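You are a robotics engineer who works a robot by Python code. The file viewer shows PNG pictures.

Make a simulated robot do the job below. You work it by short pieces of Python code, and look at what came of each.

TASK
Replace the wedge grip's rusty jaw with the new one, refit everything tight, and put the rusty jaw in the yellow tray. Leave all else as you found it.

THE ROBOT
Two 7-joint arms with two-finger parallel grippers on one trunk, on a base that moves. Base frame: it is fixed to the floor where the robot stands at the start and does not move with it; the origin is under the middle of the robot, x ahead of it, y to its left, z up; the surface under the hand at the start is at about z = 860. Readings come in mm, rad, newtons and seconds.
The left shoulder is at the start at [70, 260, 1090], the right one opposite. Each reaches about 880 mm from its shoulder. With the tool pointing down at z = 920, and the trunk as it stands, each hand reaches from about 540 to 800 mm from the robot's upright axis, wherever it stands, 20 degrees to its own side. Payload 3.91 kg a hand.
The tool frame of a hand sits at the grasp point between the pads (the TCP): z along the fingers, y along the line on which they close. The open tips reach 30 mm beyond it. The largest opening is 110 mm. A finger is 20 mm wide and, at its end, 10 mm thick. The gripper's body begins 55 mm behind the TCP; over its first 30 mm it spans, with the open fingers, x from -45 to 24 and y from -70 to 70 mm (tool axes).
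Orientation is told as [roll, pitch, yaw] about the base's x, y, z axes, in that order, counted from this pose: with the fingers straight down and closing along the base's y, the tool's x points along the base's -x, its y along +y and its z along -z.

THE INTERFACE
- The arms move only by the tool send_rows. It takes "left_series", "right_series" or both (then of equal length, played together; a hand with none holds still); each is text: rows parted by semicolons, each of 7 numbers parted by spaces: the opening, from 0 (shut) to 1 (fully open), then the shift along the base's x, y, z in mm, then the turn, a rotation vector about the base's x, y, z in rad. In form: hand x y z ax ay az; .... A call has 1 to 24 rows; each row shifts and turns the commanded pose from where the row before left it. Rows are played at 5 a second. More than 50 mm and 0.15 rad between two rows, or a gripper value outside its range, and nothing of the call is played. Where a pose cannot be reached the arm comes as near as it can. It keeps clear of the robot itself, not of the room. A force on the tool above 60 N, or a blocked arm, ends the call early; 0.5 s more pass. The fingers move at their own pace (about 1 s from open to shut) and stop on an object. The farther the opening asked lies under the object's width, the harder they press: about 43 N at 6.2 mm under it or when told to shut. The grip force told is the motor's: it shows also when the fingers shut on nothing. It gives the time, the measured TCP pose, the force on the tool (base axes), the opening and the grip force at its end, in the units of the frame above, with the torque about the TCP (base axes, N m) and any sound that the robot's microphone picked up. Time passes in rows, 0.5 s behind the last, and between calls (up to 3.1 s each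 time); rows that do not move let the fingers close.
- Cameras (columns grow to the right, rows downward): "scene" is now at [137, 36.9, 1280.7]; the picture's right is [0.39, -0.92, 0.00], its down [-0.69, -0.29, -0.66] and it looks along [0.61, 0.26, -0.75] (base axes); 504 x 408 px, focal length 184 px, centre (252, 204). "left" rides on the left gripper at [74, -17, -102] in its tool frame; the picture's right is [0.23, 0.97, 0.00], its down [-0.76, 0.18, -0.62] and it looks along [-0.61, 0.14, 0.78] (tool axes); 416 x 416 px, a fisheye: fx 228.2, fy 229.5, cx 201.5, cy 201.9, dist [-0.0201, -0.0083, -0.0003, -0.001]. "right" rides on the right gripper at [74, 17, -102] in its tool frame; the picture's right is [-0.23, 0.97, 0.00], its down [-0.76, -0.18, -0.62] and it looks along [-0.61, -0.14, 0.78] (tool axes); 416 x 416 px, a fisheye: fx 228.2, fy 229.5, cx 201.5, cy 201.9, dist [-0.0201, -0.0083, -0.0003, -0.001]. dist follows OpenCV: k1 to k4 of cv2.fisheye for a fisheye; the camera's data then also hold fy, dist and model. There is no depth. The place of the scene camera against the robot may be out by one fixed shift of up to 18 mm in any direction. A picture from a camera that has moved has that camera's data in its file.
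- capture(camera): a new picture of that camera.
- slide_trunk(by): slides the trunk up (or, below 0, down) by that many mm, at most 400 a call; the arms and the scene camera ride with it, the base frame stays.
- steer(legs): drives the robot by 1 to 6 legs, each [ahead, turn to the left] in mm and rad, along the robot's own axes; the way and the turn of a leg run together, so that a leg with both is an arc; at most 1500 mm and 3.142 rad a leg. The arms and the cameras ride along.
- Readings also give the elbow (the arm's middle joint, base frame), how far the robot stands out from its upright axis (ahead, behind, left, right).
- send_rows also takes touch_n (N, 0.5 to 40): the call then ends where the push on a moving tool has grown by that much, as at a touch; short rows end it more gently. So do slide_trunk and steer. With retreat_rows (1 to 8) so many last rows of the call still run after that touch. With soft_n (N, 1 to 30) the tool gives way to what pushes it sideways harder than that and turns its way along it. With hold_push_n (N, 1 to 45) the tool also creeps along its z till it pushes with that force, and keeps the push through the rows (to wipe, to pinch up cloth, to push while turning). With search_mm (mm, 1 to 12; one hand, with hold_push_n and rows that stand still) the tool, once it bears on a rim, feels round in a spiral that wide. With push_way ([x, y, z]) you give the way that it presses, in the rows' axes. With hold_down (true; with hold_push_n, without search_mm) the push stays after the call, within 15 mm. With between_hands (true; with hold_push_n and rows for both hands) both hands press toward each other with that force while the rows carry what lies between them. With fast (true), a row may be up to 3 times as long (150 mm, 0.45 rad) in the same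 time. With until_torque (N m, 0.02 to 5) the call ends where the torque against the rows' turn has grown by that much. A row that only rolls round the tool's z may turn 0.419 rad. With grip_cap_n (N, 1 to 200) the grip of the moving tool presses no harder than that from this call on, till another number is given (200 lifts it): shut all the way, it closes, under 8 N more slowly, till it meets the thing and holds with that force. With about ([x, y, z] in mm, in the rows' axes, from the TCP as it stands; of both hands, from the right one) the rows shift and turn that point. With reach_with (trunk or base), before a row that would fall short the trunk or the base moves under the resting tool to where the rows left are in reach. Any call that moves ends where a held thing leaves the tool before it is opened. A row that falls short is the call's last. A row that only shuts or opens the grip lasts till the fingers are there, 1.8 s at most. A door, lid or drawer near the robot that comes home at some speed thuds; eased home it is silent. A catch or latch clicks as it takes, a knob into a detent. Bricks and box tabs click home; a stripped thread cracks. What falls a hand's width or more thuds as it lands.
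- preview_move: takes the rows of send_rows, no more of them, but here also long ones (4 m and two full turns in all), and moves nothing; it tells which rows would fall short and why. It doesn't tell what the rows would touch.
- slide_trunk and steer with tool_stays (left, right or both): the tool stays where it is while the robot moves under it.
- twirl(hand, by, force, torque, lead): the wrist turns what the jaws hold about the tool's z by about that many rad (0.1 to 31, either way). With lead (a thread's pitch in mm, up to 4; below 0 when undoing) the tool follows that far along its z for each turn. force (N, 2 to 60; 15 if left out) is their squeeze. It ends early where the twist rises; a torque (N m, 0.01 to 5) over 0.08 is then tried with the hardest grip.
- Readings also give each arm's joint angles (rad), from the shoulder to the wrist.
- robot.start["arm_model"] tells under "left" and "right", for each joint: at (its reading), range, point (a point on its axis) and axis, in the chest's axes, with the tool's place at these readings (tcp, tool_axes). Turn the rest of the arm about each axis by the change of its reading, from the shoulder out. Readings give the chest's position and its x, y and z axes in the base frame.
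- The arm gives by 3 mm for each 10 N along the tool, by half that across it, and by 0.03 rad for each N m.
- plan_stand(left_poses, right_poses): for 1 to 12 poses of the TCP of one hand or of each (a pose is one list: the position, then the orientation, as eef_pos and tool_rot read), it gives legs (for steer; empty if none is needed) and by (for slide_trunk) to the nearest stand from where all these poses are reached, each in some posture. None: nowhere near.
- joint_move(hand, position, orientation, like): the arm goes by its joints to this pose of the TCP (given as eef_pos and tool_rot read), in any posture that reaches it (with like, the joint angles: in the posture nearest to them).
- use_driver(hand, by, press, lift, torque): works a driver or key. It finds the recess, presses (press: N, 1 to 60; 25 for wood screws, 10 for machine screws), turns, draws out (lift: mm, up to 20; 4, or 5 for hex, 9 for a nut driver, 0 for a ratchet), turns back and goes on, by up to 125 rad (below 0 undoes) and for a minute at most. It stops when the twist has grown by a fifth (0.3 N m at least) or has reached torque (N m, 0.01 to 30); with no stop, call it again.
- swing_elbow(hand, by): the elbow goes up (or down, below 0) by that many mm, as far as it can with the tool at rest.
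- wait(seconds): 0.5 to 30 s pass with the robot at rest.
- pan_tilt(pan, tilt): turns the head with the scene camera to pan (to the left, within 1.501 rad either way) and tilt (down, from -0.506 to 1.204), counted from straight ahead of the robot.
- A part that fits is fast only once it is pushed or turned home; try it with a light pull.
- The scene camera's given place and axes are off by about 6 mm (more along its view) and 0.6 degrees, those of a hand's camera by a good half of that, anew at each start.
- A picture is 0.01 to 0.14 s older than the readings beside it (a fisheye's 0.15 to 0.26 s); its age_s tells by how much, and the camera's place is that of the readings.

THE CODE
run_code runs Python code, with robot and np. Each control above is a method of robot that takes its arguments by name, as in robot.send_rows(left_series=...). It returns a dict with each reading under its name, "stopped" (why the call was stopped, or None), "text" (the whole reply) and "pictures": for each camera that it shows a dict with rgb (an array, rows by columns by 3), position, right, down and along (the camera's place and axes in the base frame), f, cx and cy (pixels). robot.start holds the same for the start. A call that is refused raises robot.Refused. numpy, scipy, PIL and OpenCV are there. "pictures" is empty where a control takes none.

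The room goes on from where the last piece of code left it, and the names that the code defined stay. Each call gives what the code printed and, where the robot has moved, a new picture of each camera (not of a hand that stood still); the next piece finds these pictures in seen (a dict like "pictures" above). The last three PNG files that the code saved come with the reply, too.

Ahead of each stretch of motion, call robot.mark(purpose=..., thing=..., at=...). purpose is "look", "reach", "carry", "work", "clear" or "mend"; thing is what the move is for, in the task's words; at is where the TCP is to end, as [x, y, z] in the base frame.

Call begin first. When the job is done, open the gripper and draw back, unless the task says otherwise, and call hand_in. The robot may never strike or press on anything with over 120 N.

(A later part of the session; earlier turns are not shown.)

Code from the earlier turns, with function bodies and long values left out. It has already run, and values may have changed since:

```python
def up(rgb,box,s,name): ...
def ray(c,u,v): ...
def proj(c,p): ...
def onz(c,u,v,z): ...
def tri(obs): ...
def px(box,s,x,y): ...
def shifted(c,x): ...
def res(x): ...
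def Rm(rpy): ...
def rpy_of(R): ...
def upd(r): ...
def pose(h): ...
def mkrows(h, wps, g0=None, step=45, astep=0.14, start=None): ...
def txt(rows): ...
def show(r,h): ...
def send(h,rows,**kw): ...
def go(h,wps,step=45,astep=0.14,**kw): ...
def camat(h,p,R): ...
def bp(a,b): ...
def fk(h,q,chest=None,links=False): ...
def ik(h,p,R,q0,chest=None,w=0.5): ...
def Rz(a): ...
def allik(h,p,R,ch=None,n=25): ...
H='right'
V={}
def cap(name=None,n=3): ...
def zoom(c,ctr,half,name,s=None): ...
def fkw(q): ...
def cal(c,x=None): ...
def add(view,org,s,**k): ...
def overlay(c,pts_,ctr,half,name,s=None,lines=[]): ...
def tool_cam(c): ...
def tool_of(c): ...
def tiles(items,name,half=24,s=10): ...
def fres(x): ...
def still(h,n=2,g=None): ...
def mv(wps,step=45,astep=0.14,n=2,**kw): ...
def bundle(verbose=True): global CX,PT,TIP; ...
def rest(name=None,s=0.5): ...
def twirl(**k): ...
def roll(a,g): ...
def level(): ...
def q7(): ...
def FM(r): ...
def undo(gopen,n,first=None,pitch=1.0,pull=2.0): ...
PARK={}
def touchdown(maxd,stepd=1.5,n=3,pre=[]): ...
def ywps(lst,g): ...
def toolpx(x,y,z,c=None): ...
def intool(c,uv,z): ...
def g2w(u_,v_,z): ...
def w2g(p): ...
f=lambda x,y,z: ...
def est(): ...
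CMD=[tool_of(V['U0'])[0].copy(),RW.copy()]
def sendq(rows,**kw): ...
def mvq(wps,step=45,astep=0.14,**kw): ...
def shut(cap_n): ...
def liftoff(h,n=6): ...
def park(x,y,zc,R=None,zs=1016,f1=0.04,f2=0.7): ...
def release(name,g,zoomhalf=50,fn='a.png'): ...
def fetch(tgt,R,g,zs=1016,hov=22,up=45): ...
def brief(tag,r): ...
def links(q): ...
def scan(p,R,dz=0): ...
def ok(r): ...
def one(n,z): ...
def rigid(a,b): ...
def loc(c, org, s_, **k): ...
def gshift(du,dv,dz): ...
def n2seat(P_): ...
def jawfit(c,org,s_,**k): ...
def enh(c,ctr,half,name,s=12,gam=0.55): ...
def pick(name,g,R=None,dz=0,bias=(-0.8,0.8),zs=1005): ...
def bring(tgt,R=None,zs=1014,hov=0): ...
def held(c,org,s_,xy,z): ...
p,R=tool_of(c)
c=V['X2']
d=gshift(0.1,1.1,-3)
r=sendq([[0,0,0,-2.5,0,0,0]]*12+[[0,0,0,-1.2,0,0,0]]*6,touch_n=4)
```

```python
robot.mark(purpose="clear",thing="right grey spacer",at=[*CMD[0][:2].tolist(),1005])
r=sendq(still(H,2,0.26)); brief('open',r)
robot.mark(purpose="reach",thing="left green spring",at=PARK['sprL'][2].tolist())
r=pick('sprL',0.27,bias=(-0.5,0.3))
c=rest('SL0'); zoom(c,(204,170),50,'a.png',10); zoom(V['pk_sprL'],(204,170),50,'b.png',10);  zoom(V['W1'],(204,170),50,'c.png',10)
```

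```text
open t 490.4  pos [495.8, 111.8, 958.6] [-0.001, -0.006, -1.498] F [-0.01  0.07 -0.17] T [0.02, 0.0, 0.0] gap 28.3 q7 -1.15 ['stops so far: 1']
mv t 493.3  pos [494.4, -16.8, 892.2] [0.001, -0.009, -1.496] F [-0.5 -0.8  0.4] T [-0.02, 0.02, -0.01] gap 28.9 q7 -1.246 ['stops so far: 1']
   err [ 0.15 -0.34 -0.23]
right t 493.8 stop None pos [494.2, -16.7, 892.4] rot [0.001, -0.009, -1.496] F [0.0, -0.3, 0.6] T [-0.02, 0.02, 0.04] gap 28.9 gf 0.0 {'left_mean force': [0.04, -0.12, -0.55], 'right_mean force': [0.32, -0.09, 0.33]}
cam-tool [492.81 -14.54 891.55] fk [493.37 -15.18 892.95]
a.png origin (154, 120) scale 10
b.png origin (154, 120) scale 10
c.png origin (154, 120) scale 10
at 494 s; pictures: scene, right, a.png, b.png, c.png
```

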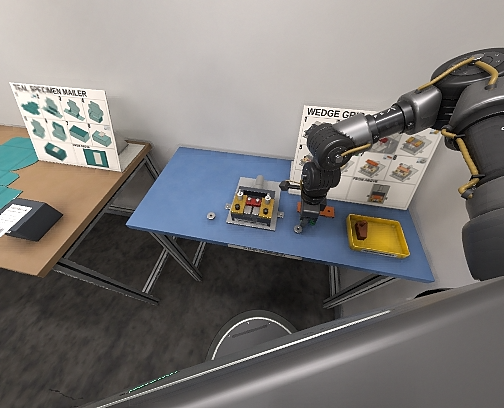

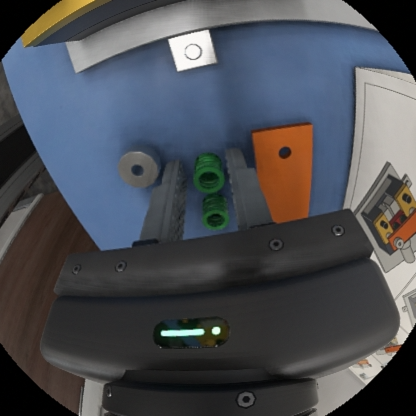

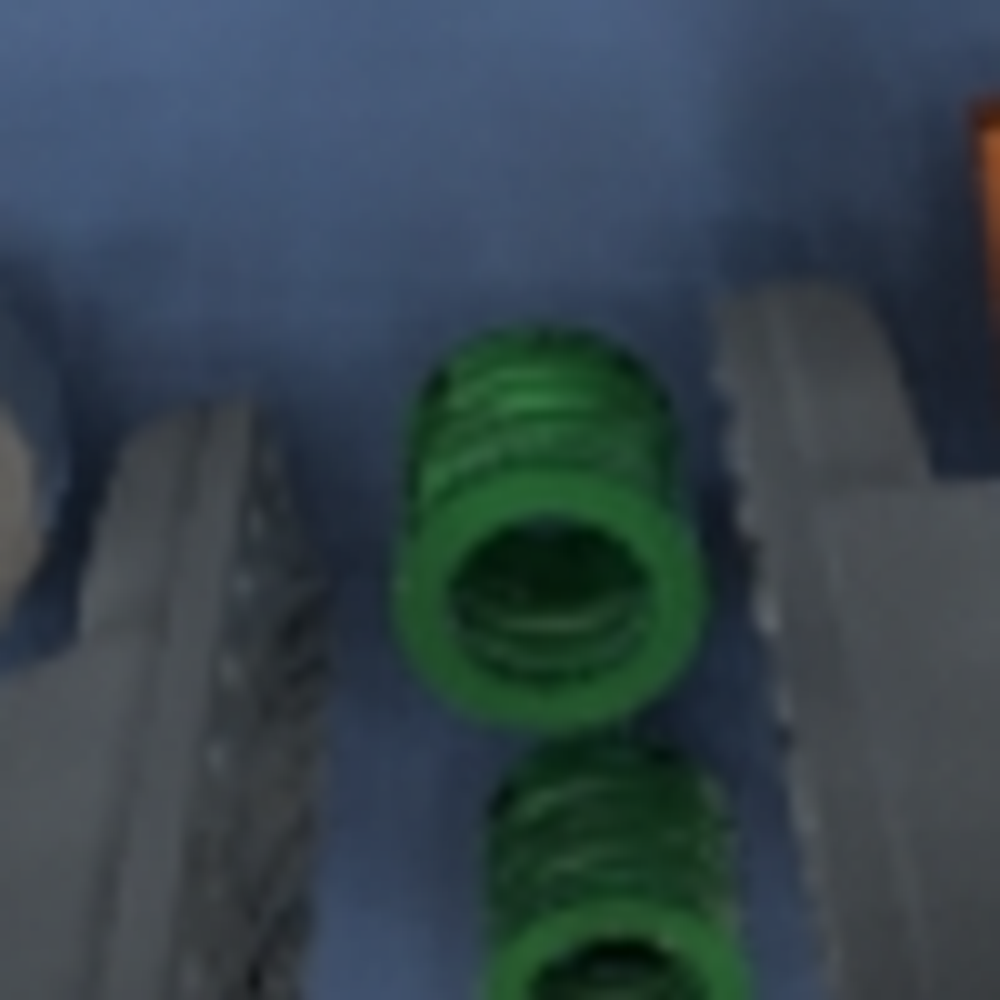

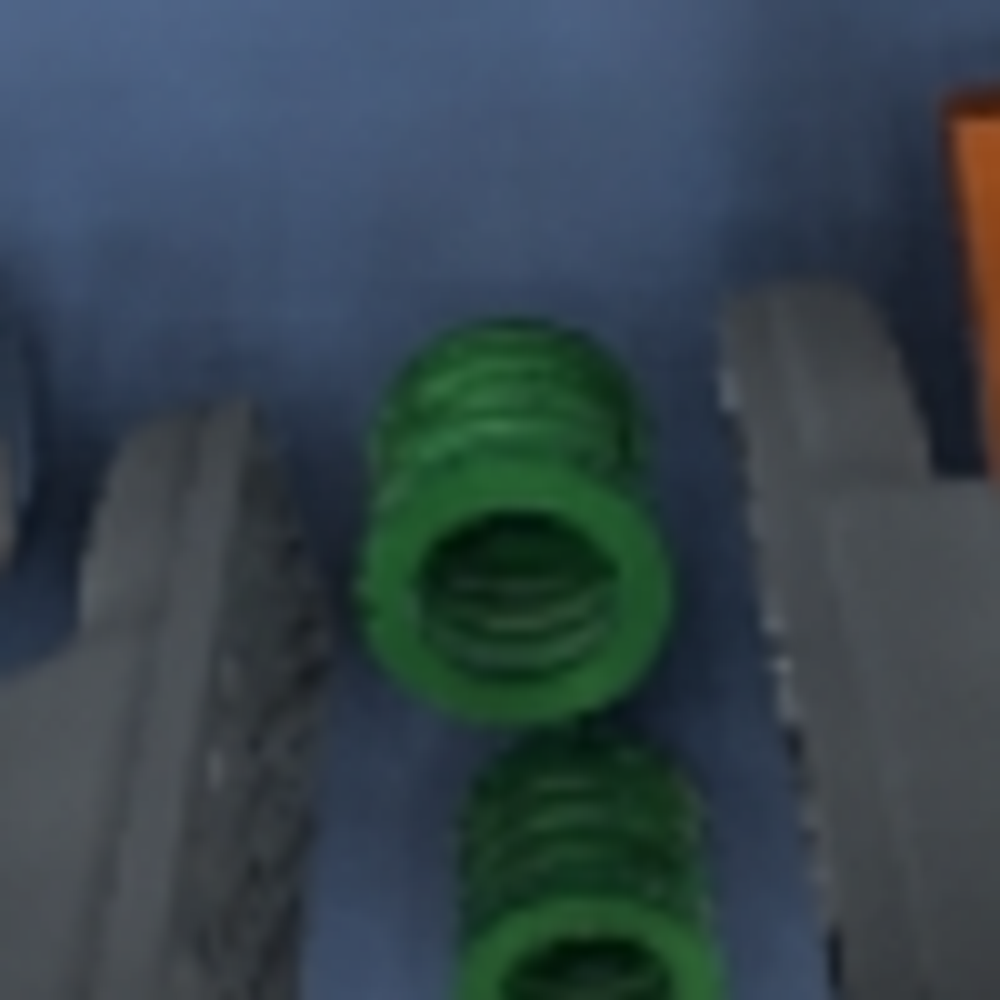

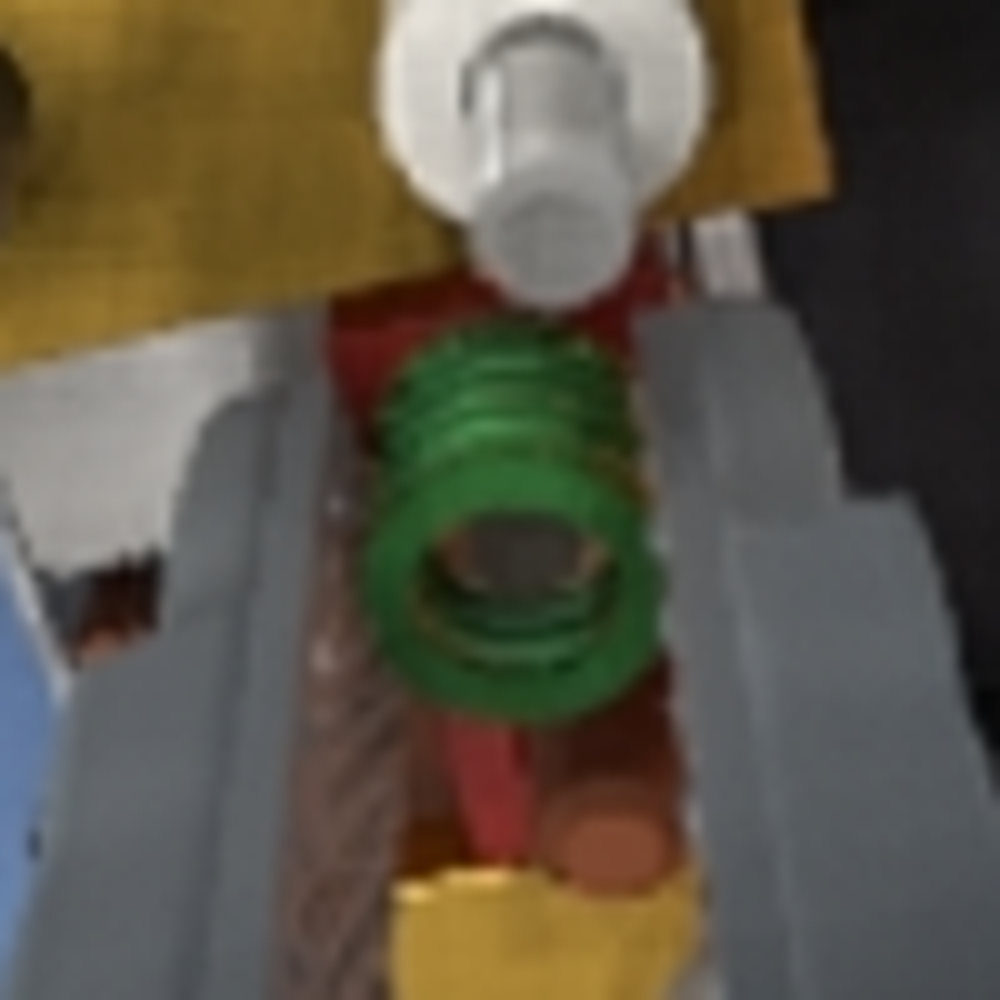

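```python
robot.mark(purpose="carry",thing="left green spring",at=g2w(-7.8,13.6,959.4).tolist())
r=sendq([[0.22,1.8,0,0,0,0,0]]+[[0,0,0,0,0,0,0]]+still(H,2,0),grip_cap_n=18); brief('shut',r)
r=bring(g2w(-7.8,13.2,977),zs=1010)
c=rest('SL1'); zoom(c,(204,160),50,'a.png',10); overlay(c,[PT[k] for k in ['nutL','capL','capR','yLFI','yLFO','yLBI','yLBO','yRFI','yRFO','yRBI','yRBO','pinL','pinR','nutR']],(175,140),80,'b.png',7); print(w2g(c['tcp']))
```

```text
shut t 495.2  pos [495.8, -15.0, 891.8] [0.0, -0.009, -1.498] F [-0.27  0.27 -0.15] T [0.01, 0.0, 0.0] gap 18.5 q7 -1.255 ['stops so far: 1']
mv t 497.9  pos [484.3, 170.6, 976.5] [0.0, -0.009, -1.498] F [ 0.1 -0.3 -0.1] T [0.02, 0.04, 0.01] gap 18.5 q7 -1.14 ['stops so far: 1']
   err [ 1.3  0.8 -0.5]
right t 498.4 stop None pos [484.1, 171.1, 976.4] rot [0.0, -0.009, -1.498] F [0.4, 0.5, 0.2] T [-0.02, 0.01, -0.01] gap 18.5 gf 15.9 {'left_mean force': [0.34, -0.02, 0.17], 'right_mean force': [0.06, 0.06, 0.08]}
cam-tool [483.22 171.62 975.67] fk [482.78 170.85 975.66]
a.png origin (154, 110) scale 10
b.png origin (95, 60) scale 7
[ -6.6   14.41 976.4 ]
at 498 s; pictures: scene, right, a.png, b.png
```

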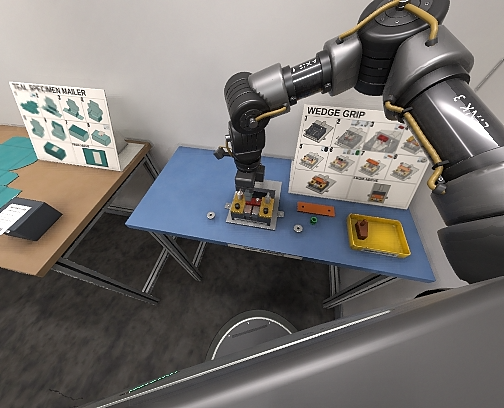

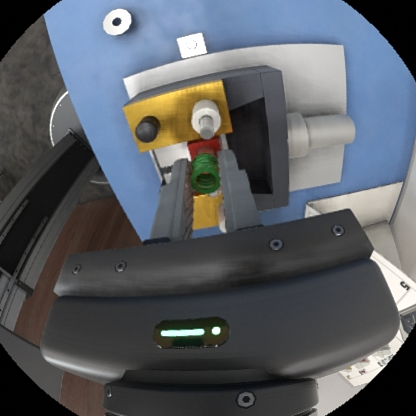

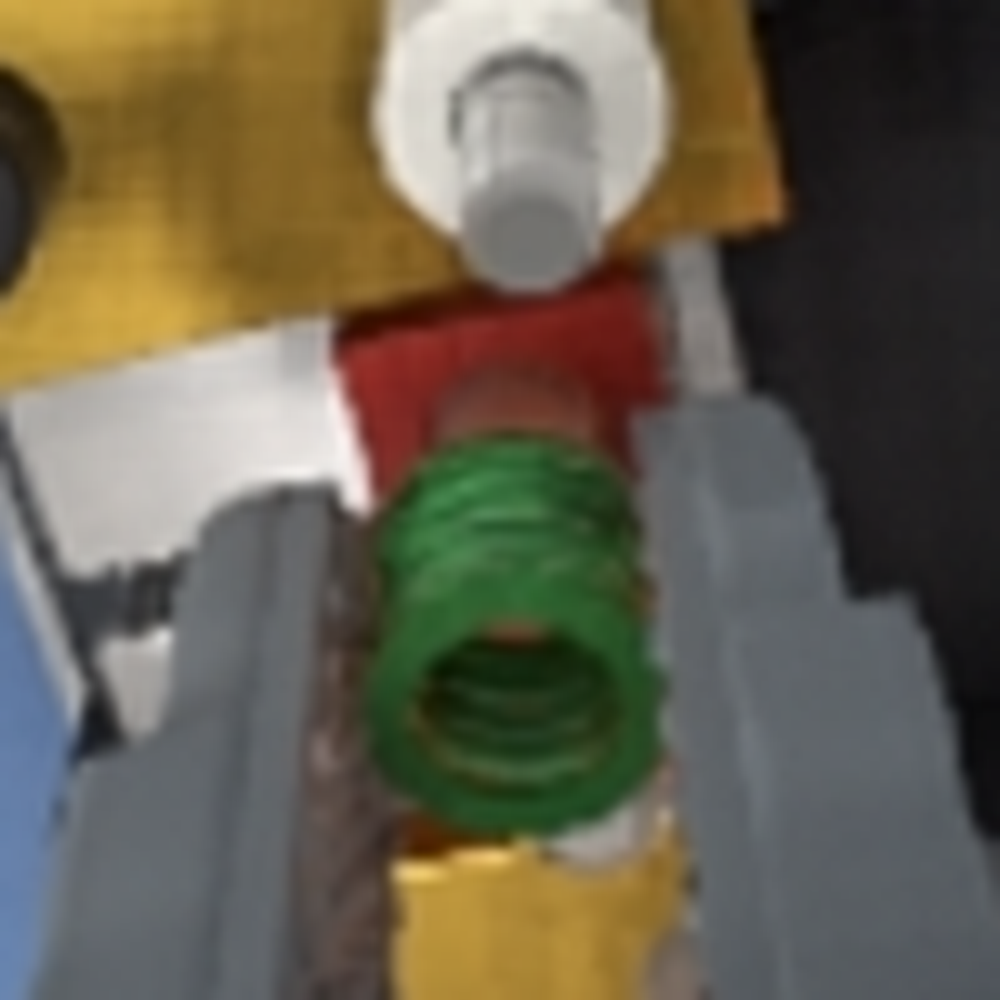

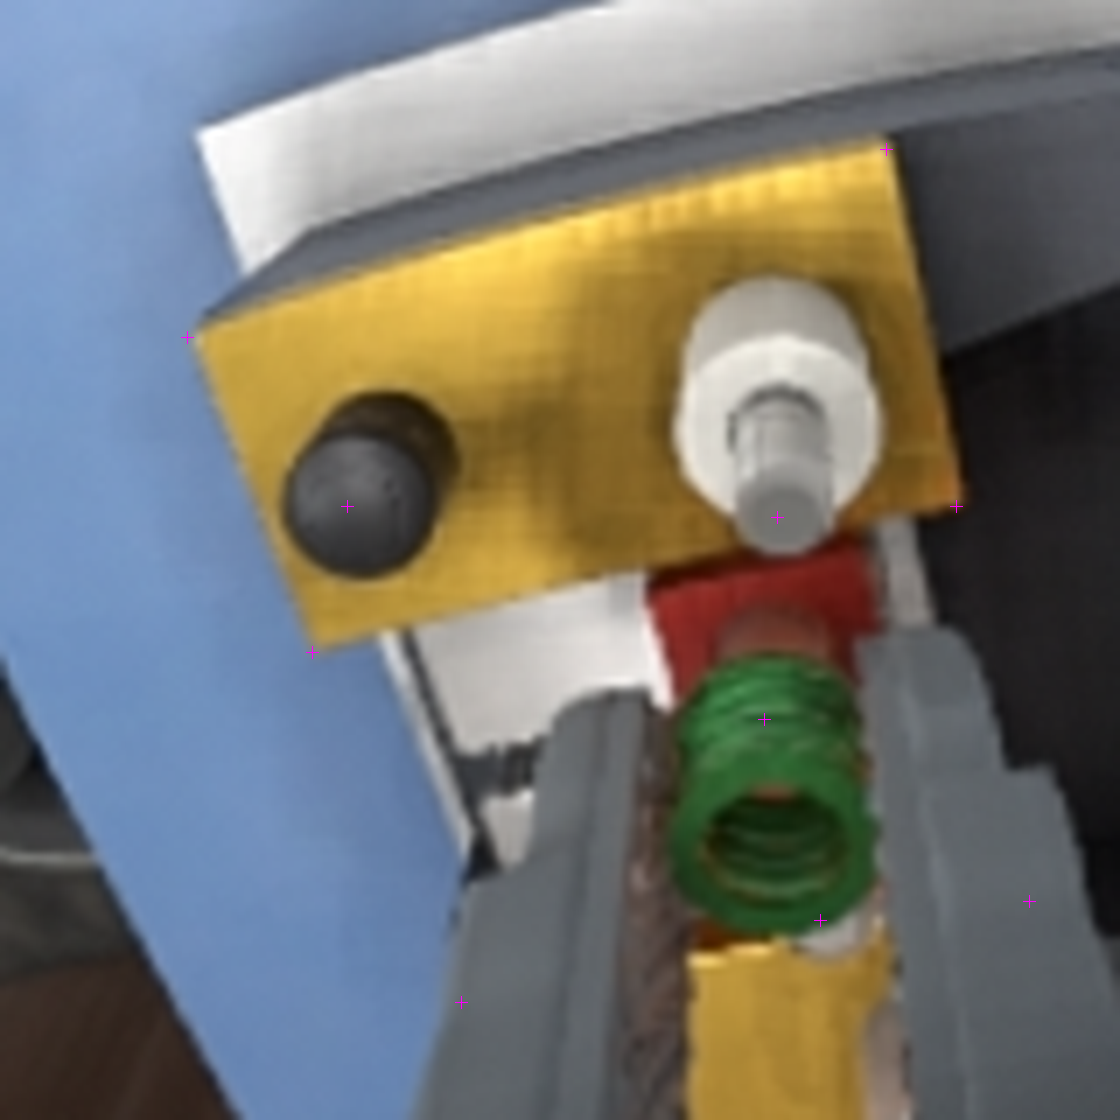

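```python
c=V['SL1']
p,R=loc(c,(95,60),7,nutL=(784,514),capL=(360,502),yLFO=(195,332),yLFI=(320,648),yLBI=(962,504))
t,gq=held(c,(154,110),10,(517,700),14.0); print(t,gq, 'bottom',w2g(p+R@np.array([t[0],t[1],33])))
print(w2g(PT['pinL']),w2g(PT['pinR']))
# where the pins are now, from the earlier picture
c=V['SP1']
for xy in [(646,432),(710,660)]:
    o,d=ray(cal(c),*px((85,15),7,*xy)); print(w2g(o+d*(938.3-o[2])/d[2]))
c=V['X2']
for xy in [(632,436),(700,650)]:
    o,d=ray(cal(c),*px((85,15),7,*xy)); print(w2g(o+d*(938.3-o[2])/d[2]))
c=V['W1']; print(held(c,(154,120),10,(514,586),14.0))
```

```text
loc [ -7.68  14.62 976.58] shift [-0.74 -0.08  0.47] yaw -1.4971 res [ 0.4 -0.2 -0.7  0.1  0.1  0.2 -0.1  0.1  0.1 -0.1]
[ 0.12 -0.12 14.  ] [ -7.81  14.61 962.58] bottom [ -7.82  14.44 943.58]
[ -8.11  13.44 937.76] [ -7.81 -13.13 936.68]
[ -7.38  13.68 938.3 ]
[ -7.42 -13.12 938.3 ]
[ -7.87  13.42 938.3 ]
[ -7.07 -12.67 938.3 ]
(array([ 1.15, -0.08, 14.  ]), array([ -8.34,  14.93, 945.13]))
at 498 s; pictures: none, as the robot has not moved
```

```python
d=gshift(0.3,-0.3,-3)
r=sendq([[0,*d,0,0,0]]+still(H,1,0)); brief('corr',r)
r=sendq([[0,0,0,-1.2,0,0,0]]*15,touch_n=4); brief('dn',r); print(w2g(np.array(r['right_eef_pos'])))
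```

```text
corr t 499.0  pos [484.0, 169.0, 974.1] [0.001, -0.009, -1.498] F [-0.1  0.1 -0.9] T [0.0, 0.01, -0.04] gap 18.5 q7 -1.14 ['stops so far: 1']
dn t 502.1  pos [483.1, 170.4, 957.9] [0.001, -0.009, -1.498] F [-0.1 -0.7  2.9] T [-0.02, -0.01, 0.01] gap 18.5 q7 -1.145 ['stops so far: 1']
[ -7.65  13.79 957.9 ]
at 502 s; pictures: scene, right
```

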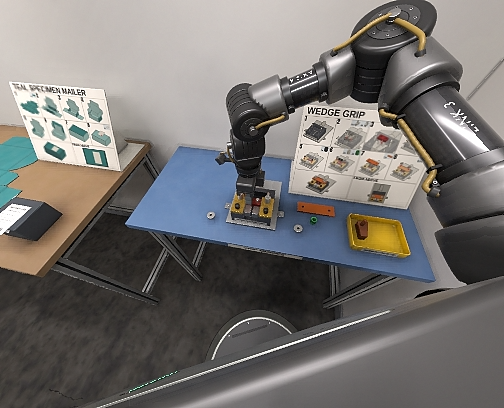

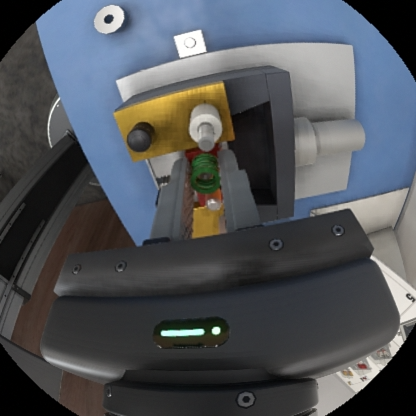

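```python
robot.mark(purpose="clear",thing="left green spring",at=[*CMD[0][:2].tolist(),1005])
r=sendq([[0.27,0,0,2,0,0,0]]+still(H,1,0.27)); brief('open',r)
robot.mark(purpose="reach",thing="right green spring",at=PARK['sprR'][2].tolist())
r=pick('sprR',0.27,bias=(0.6,1.5))
c=rest('SR0'); zoom(c,(204,170),50,'a.png',10); zoom(V['pk_sprR'],(204,170),50,'b.png',10)
```

```text
open t 503.0  pos [483.5, 169.9, 958.1] [0.001, -0.009, -1.498] F [-0.8 -1.3 -0.1] T [-0.01, 0.0, -0.01] gap 29.6 q7 -1.145 ['stops so far: 1']
mv t 506.1  pos [496.1, -52.5, 892.2] [0.001, -0.009, -1.496] F [ 0.4  0.9 -0.1] T [0.02, -0.03, -0.01] gap 29.6 q7 -1.297 ['stops so far: 1']
   err [-0.49 -0.58 -0.45]
right t 506.6 stop None pos [496.3, -52.3, 891.9] rot [0.001, -0.009, -1.498] F [0.4, -0.4, -1.1] T [0.01, 0.0, -0.02] gap 29.6 gf 0.1 {'left_mean force': [0.25, -0.38, 0.31], 'right_mean force': [-0.1, -0.48, -0.27]}
cam-tool [496.52 -52.5  891.41] fk [496.63 -52.84 891.82]
a.png origin (154, 120) scale 10
b.png origin (154, 120) scale 10
at 507 s; pictures: scene, right, a.png, b.png
```

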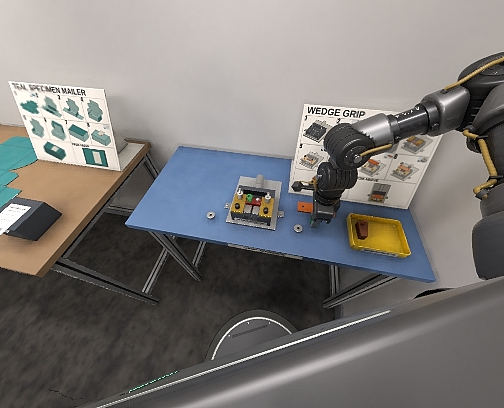

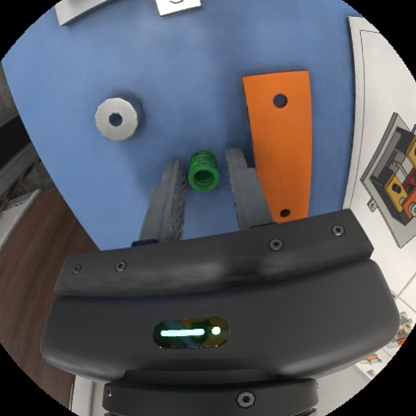

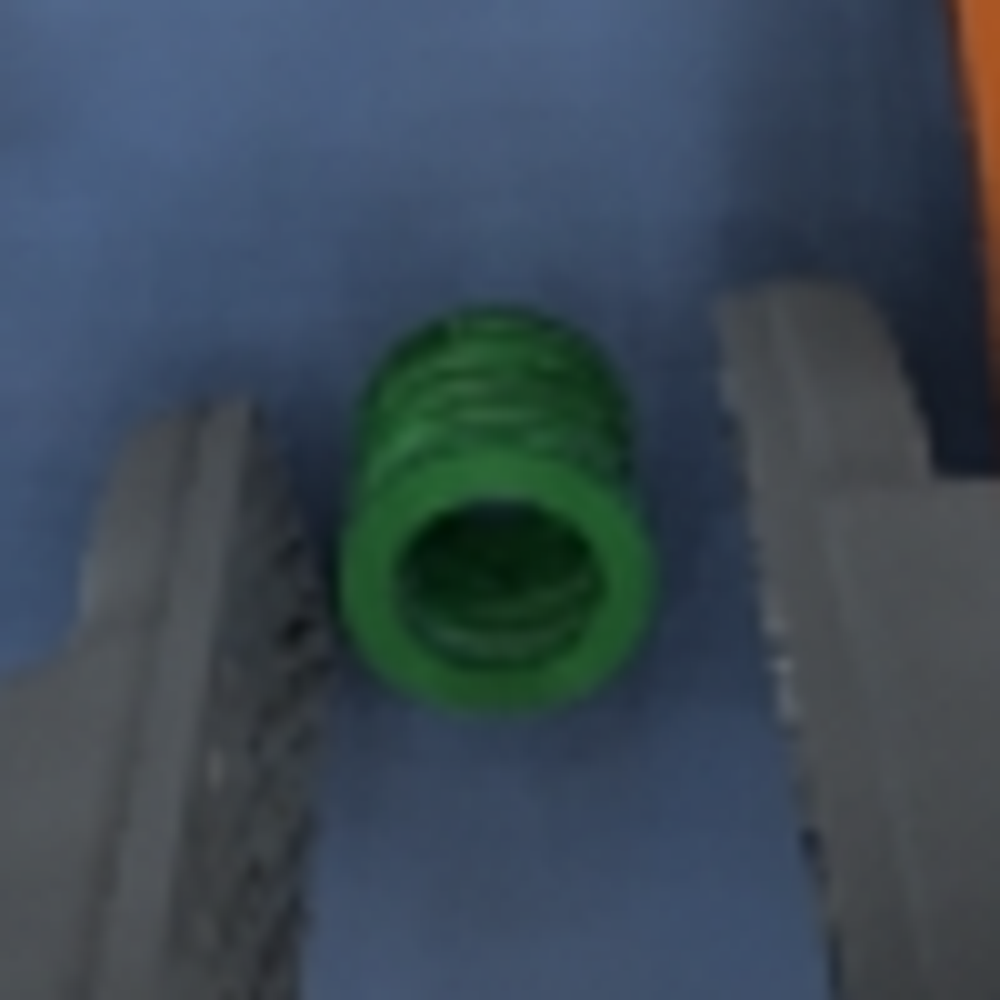

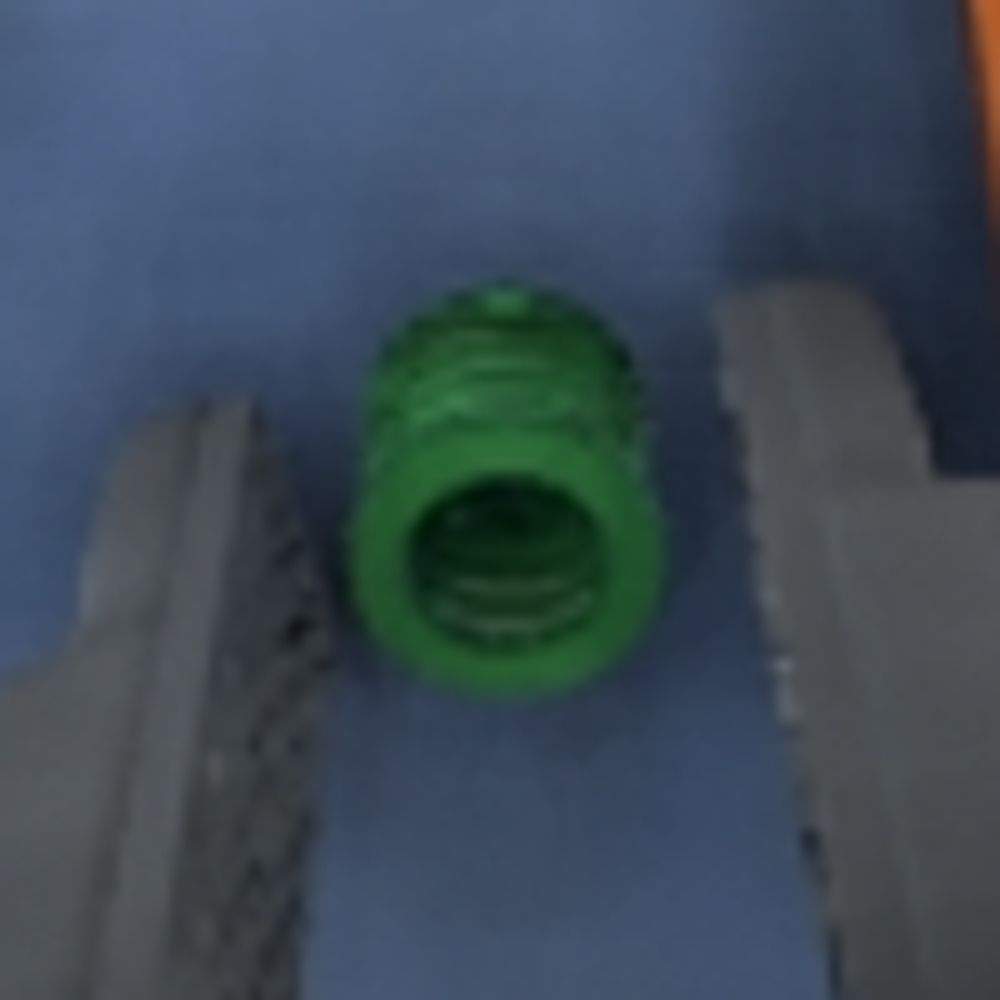

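```python
robot.mark(purpose="carry",thing="right green spring",at=g2w(-7.5,-14,959).tolist())
r=sendq([[0.22,-0.8,0.5,0,0,0,0]]+[[0,0,0,0,0,0,0]]+still(H,2,0),grip_cap_n=18); brief('shut',r)
r=bring(g2w(-7.4,-14.5,977),zs=1010)
c=rest('SR1'); zoom(c,(204,160),50,'a.png',10); overlay(c,[PT[k] for k in ['nutL','capL','capR','yLFI','yLFO','yLBI','yLBO','yRFI','yRFO','yRBI','yRBO','pinL','pinR','nutR']],(175,120),80,'b.png',7); print(w2g(c['tcp']))
```

```text
shut t 508.2  pos [496.8, -51.0, 892.9] [0.001, -0.009, -1.498] F [0.24 0.02 0.38] T [0.01, -0.04, -0.01] gap 18.6 q7 -1.292 ['stops so far: 1']
mv t 511.1  pos [484.5, 143.5, 974.8] [0.001, -0.009, -1.498] F [-0.3 -0.1  0. ] T [0.03, 0.0, 0.01] gap 18.6 q7 -1.124 ['stops so far: 1']
   err [-0.97  1.29 -2.2 ]
right t 511.6 stop None pos [484.8, 143.5, 974.5] rot [0.001, -0.009, -1.498] F [-0.1, -0.2, -0.5] T [-0.03, 0.01, 0.0] gap 18.6 gf 16.6 {'left_mean force': [0.19, -0.1, 0.54], 'right_mean force': [-0.02, 0.09, -0.23]}
cam-tool [485.41 143.24 975.04] fk [486.15 142.3  975.13]
a.png origin (154, 110) scale 10
b.png origin (95, 40) scale 7
[ -7.97 -13.16 974.5 ]
at 512 s; pictures: scene, right, a.png, b.png
```

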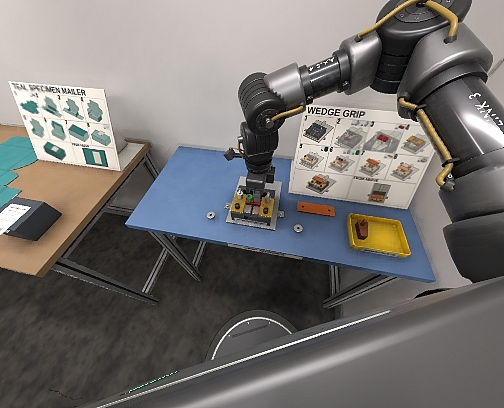

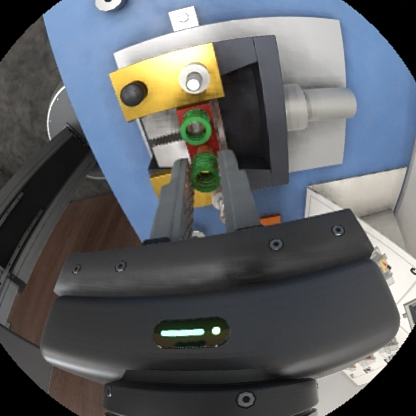

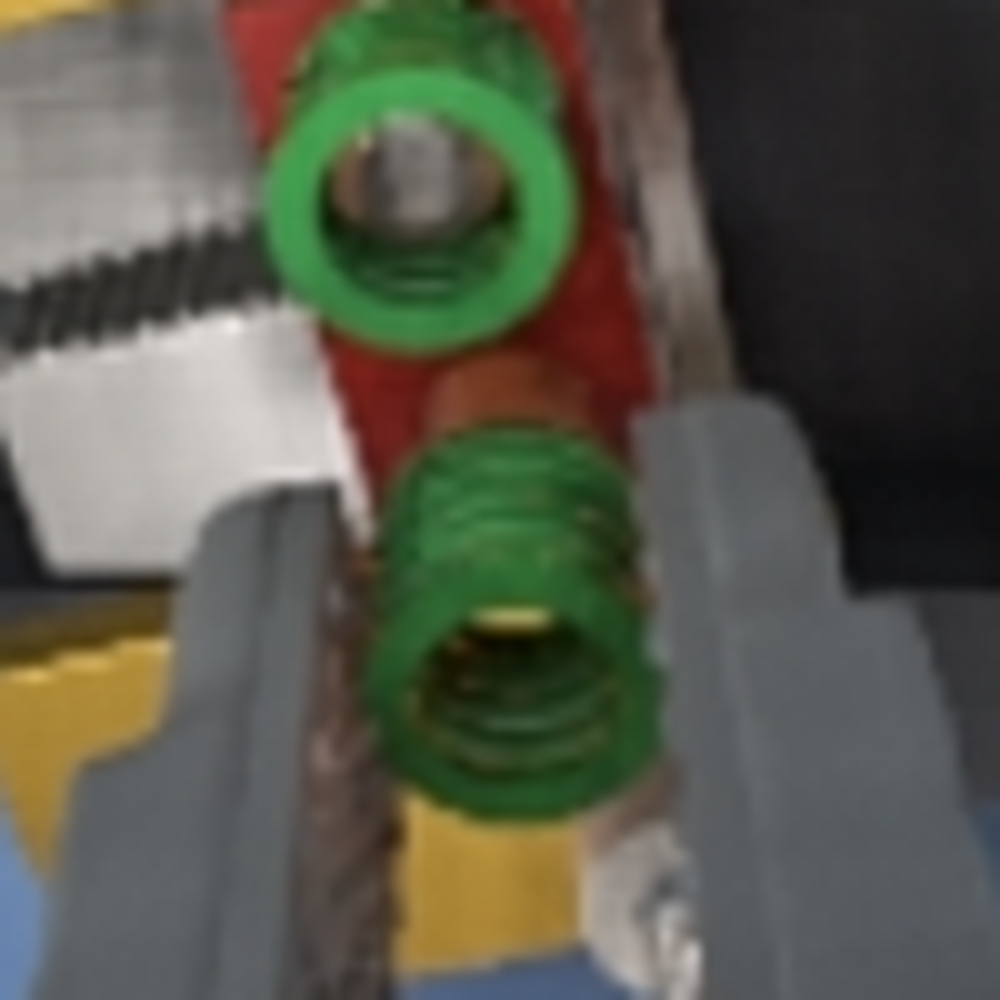

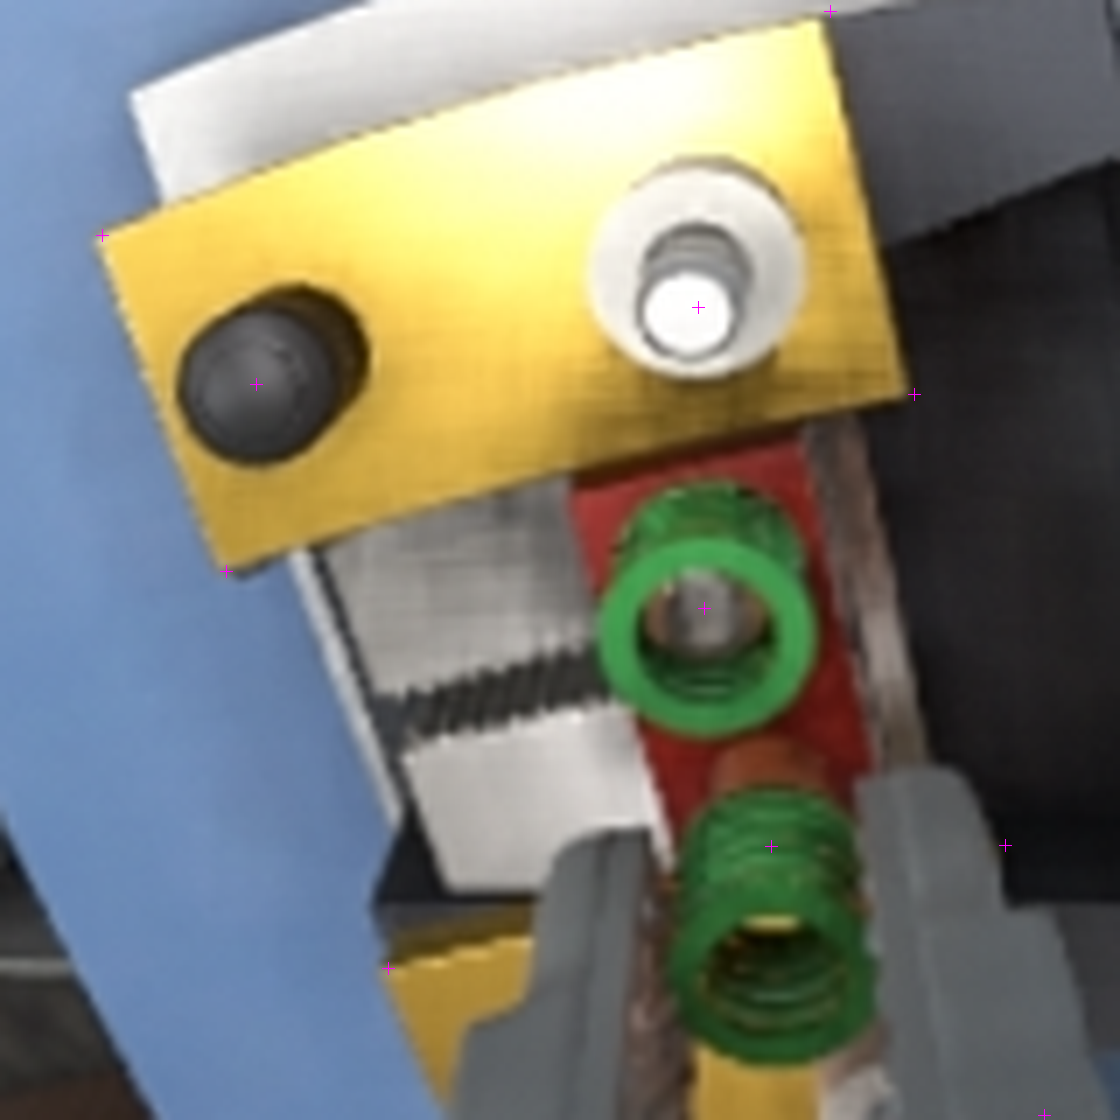

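```python
c=V['SR1']
p,R=loc(c,(95,40),7,nutL=(688,312),capL=(254,386),yLFO=(96,240),yLFI=(229,574),yLBI=(910,396))
t,gq=held(c,(154,110),10,(515,688),14.0); print(t,gq, 'bottom',w2g(p+R@np.array([t[0],t[1],33])))
print(w2g(CMD[0]))
```

```text
loc [ -7.22 -13.12 974.94] shift [0.5  0.2  0.22] yaw -1.4980 res [ 0.4 -0.1 -0.2  0.2  0.5 -0.1 -0.7 -0.  -0.1  0.1]
[ 1.   -0.05 14.  ] [ -7.28 -12.25 960.93] bottom [ -7.29 -12.43 941.93]
[ -7.4 -14.5 977. ]
at 512 s; pictures: none, as the robot has not moved
```

```python
r=sendq([[0,0,0,-1.3,0,0,0]]*16,touch_n=4); brief('dn',r); print(w2g(np.array(r['right_eef_pos'])))
```

```text
dn t 515.6 stopped in row 16 (right hand): the force on the tool change pos [485.4, 144.2, 958.9] [0.001, -0.009, -1.498] F [ 0.6 -0.1  0.5] T [0.01, -0.03, -0.03] gap 18.6 q7 -1.133 ['stops so far: 1']
[ -7.32 -12.51 958.9 ]
at 516 s; pictures: scene, right
```

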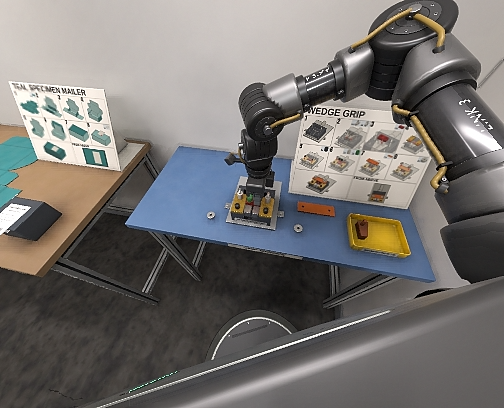

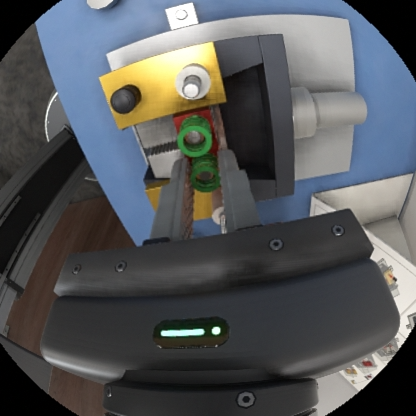

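```python
zoom(V['S'],(204,140),100,'a.png',5); zoom(V['Q'],(204,140),100,'b.png',5); zoom(V['P'],(204,140),100,'c.png',5)
for k in 'PQRS': print(k,V[k]['tcp'],w2g(V[k]['tcp']),V[k]['gap'],rpy_of(V[k]['R']))
c=V['SR0']
for uv in [(280,100.5),(285,212)]:
    o,d=ray(cal(c),*uv); print(o+d*(865.7-o[2])/d[2])
```

```text
a.png origin (104, 40) scale 5
b.png origin (104, 40) scale 5
c.png origin (104, 40) scale 5
P [491.9 159.8 976.2] [  0.33   2.56 976.2 ] 40.7 [-0.    0.   -1.49]
Q [ 491.6  158.7 1003.5] [  -0.05    1.48 1003.5 ] 40.7 [-0.    0.   -1.49]
R [552.5 -55.6 890.3] [  44.62 -216.78  890.3 ] 40.7 [-0.    0.   -1.49]
S [552.8 -54.2 889.7] [  45.02 -215.4   889.7 ] 51.0 [-0.   0.  -1.5]
[547.07 -11.15 865.7 ]
[553.67 -99.33 865.7 ]
at 516 s; pictures: a.png, b.png, c.png
```

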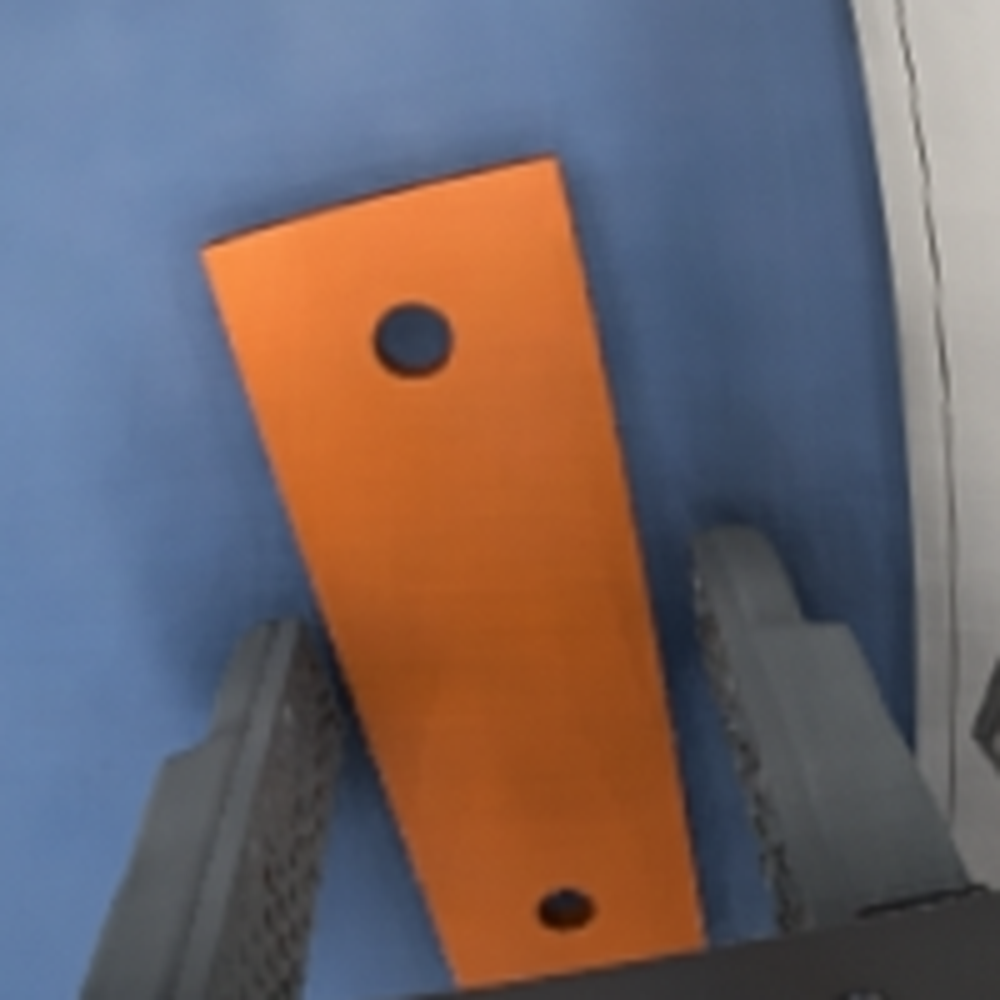

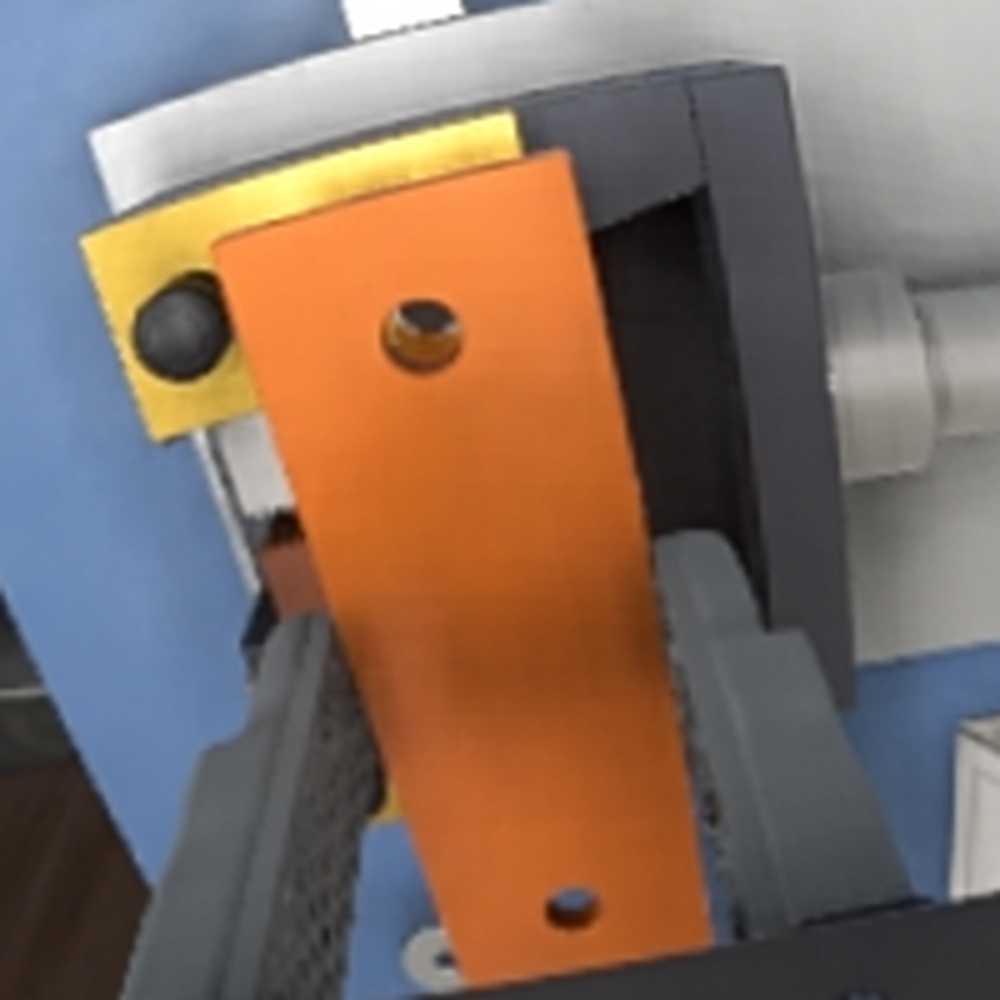

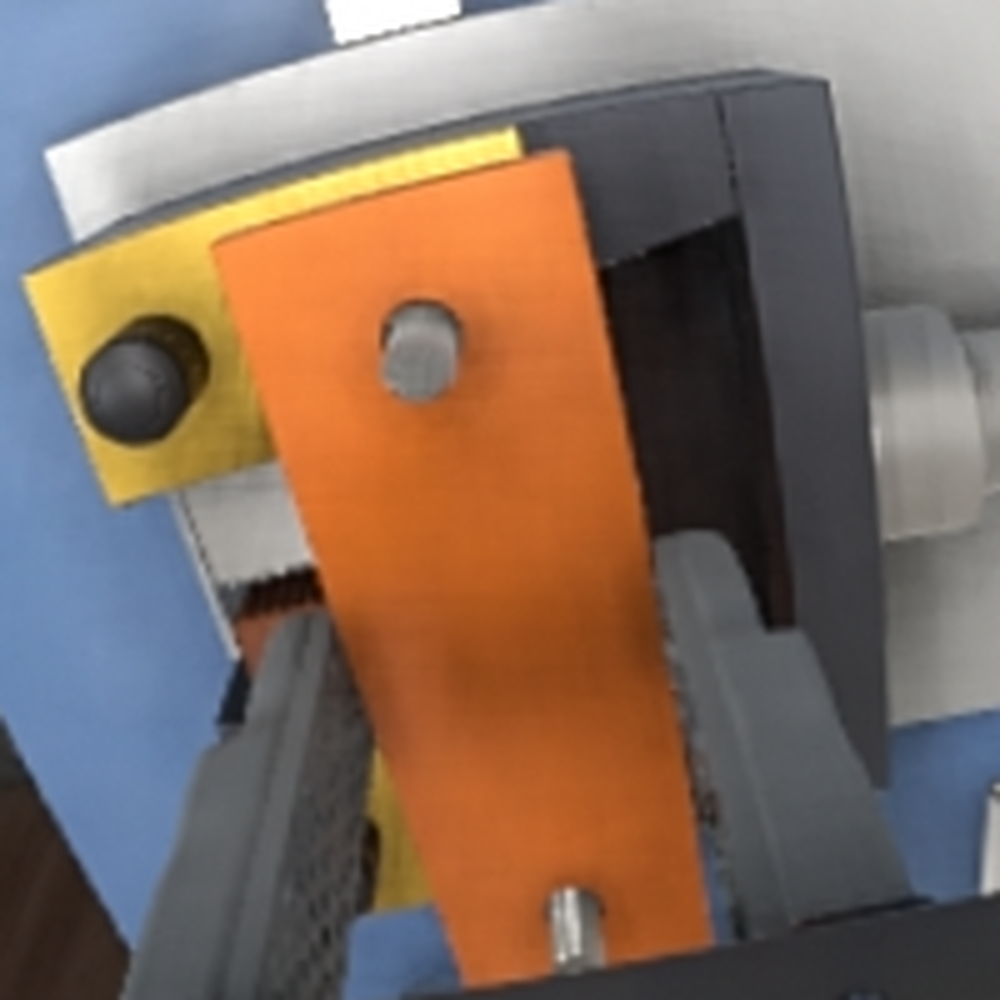

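```python
robot.mark(purpose="clear",thing="right green spring",at=[*CMD[0][:2].tolist(),1005])
r=sendq(still(H,2,0.27)); brief('open',r)
PARK['bar_']=(None,None,np.array([551.6,-55.3,889.7]))
robot.mark(purpose="reach",thing="orange bar",at=[551.6,-55.3,890.3])
r=pick('bar_',0.48,bias=(0,0),dz=2.5)
c=rest('BR0'); zoom(c,(204,140),100,'a.png',5)
```

```text
open t 516.3  pos [485.4, 144.4, 958.7] [0.001, -0.009, -1.498] F [ 0.03 -0.03  0.42] T [0.0, 0.03, -0.05] gap 29.8 q7 -1.133 ['stops so far: 1']
mv t 519.4  pos [553.1, -55.8, 889.8] [0.002, -0.004, -1.496] F [ 0.4 -0.9 -0.8] T [0.0, -0.02, 0.0] gap 52.4 q7 -1.508 ['stops so far: 1']
   err [ 1.5 -0.5 -2.4]
right t 519.9 stop None pos [552.9, -55.7, 890.0] rot [0.002, -0.004, -1.496] F [-0.2, 0.5, 0.5] T [-0.03, -0.02, -0.03] gap 52.4 gf 0.0 {'left_mean force': [0.14, -0.13, 0.23], 'right_mean force': [-0.19, -0.1, 0.18]}
cam-tool [552.37 -54.34 890.66] fk [552.28 -55.65 891.29]
a.png origin (104, 40) scale 5
at 520 s; pictures: scene, right, a.png
```

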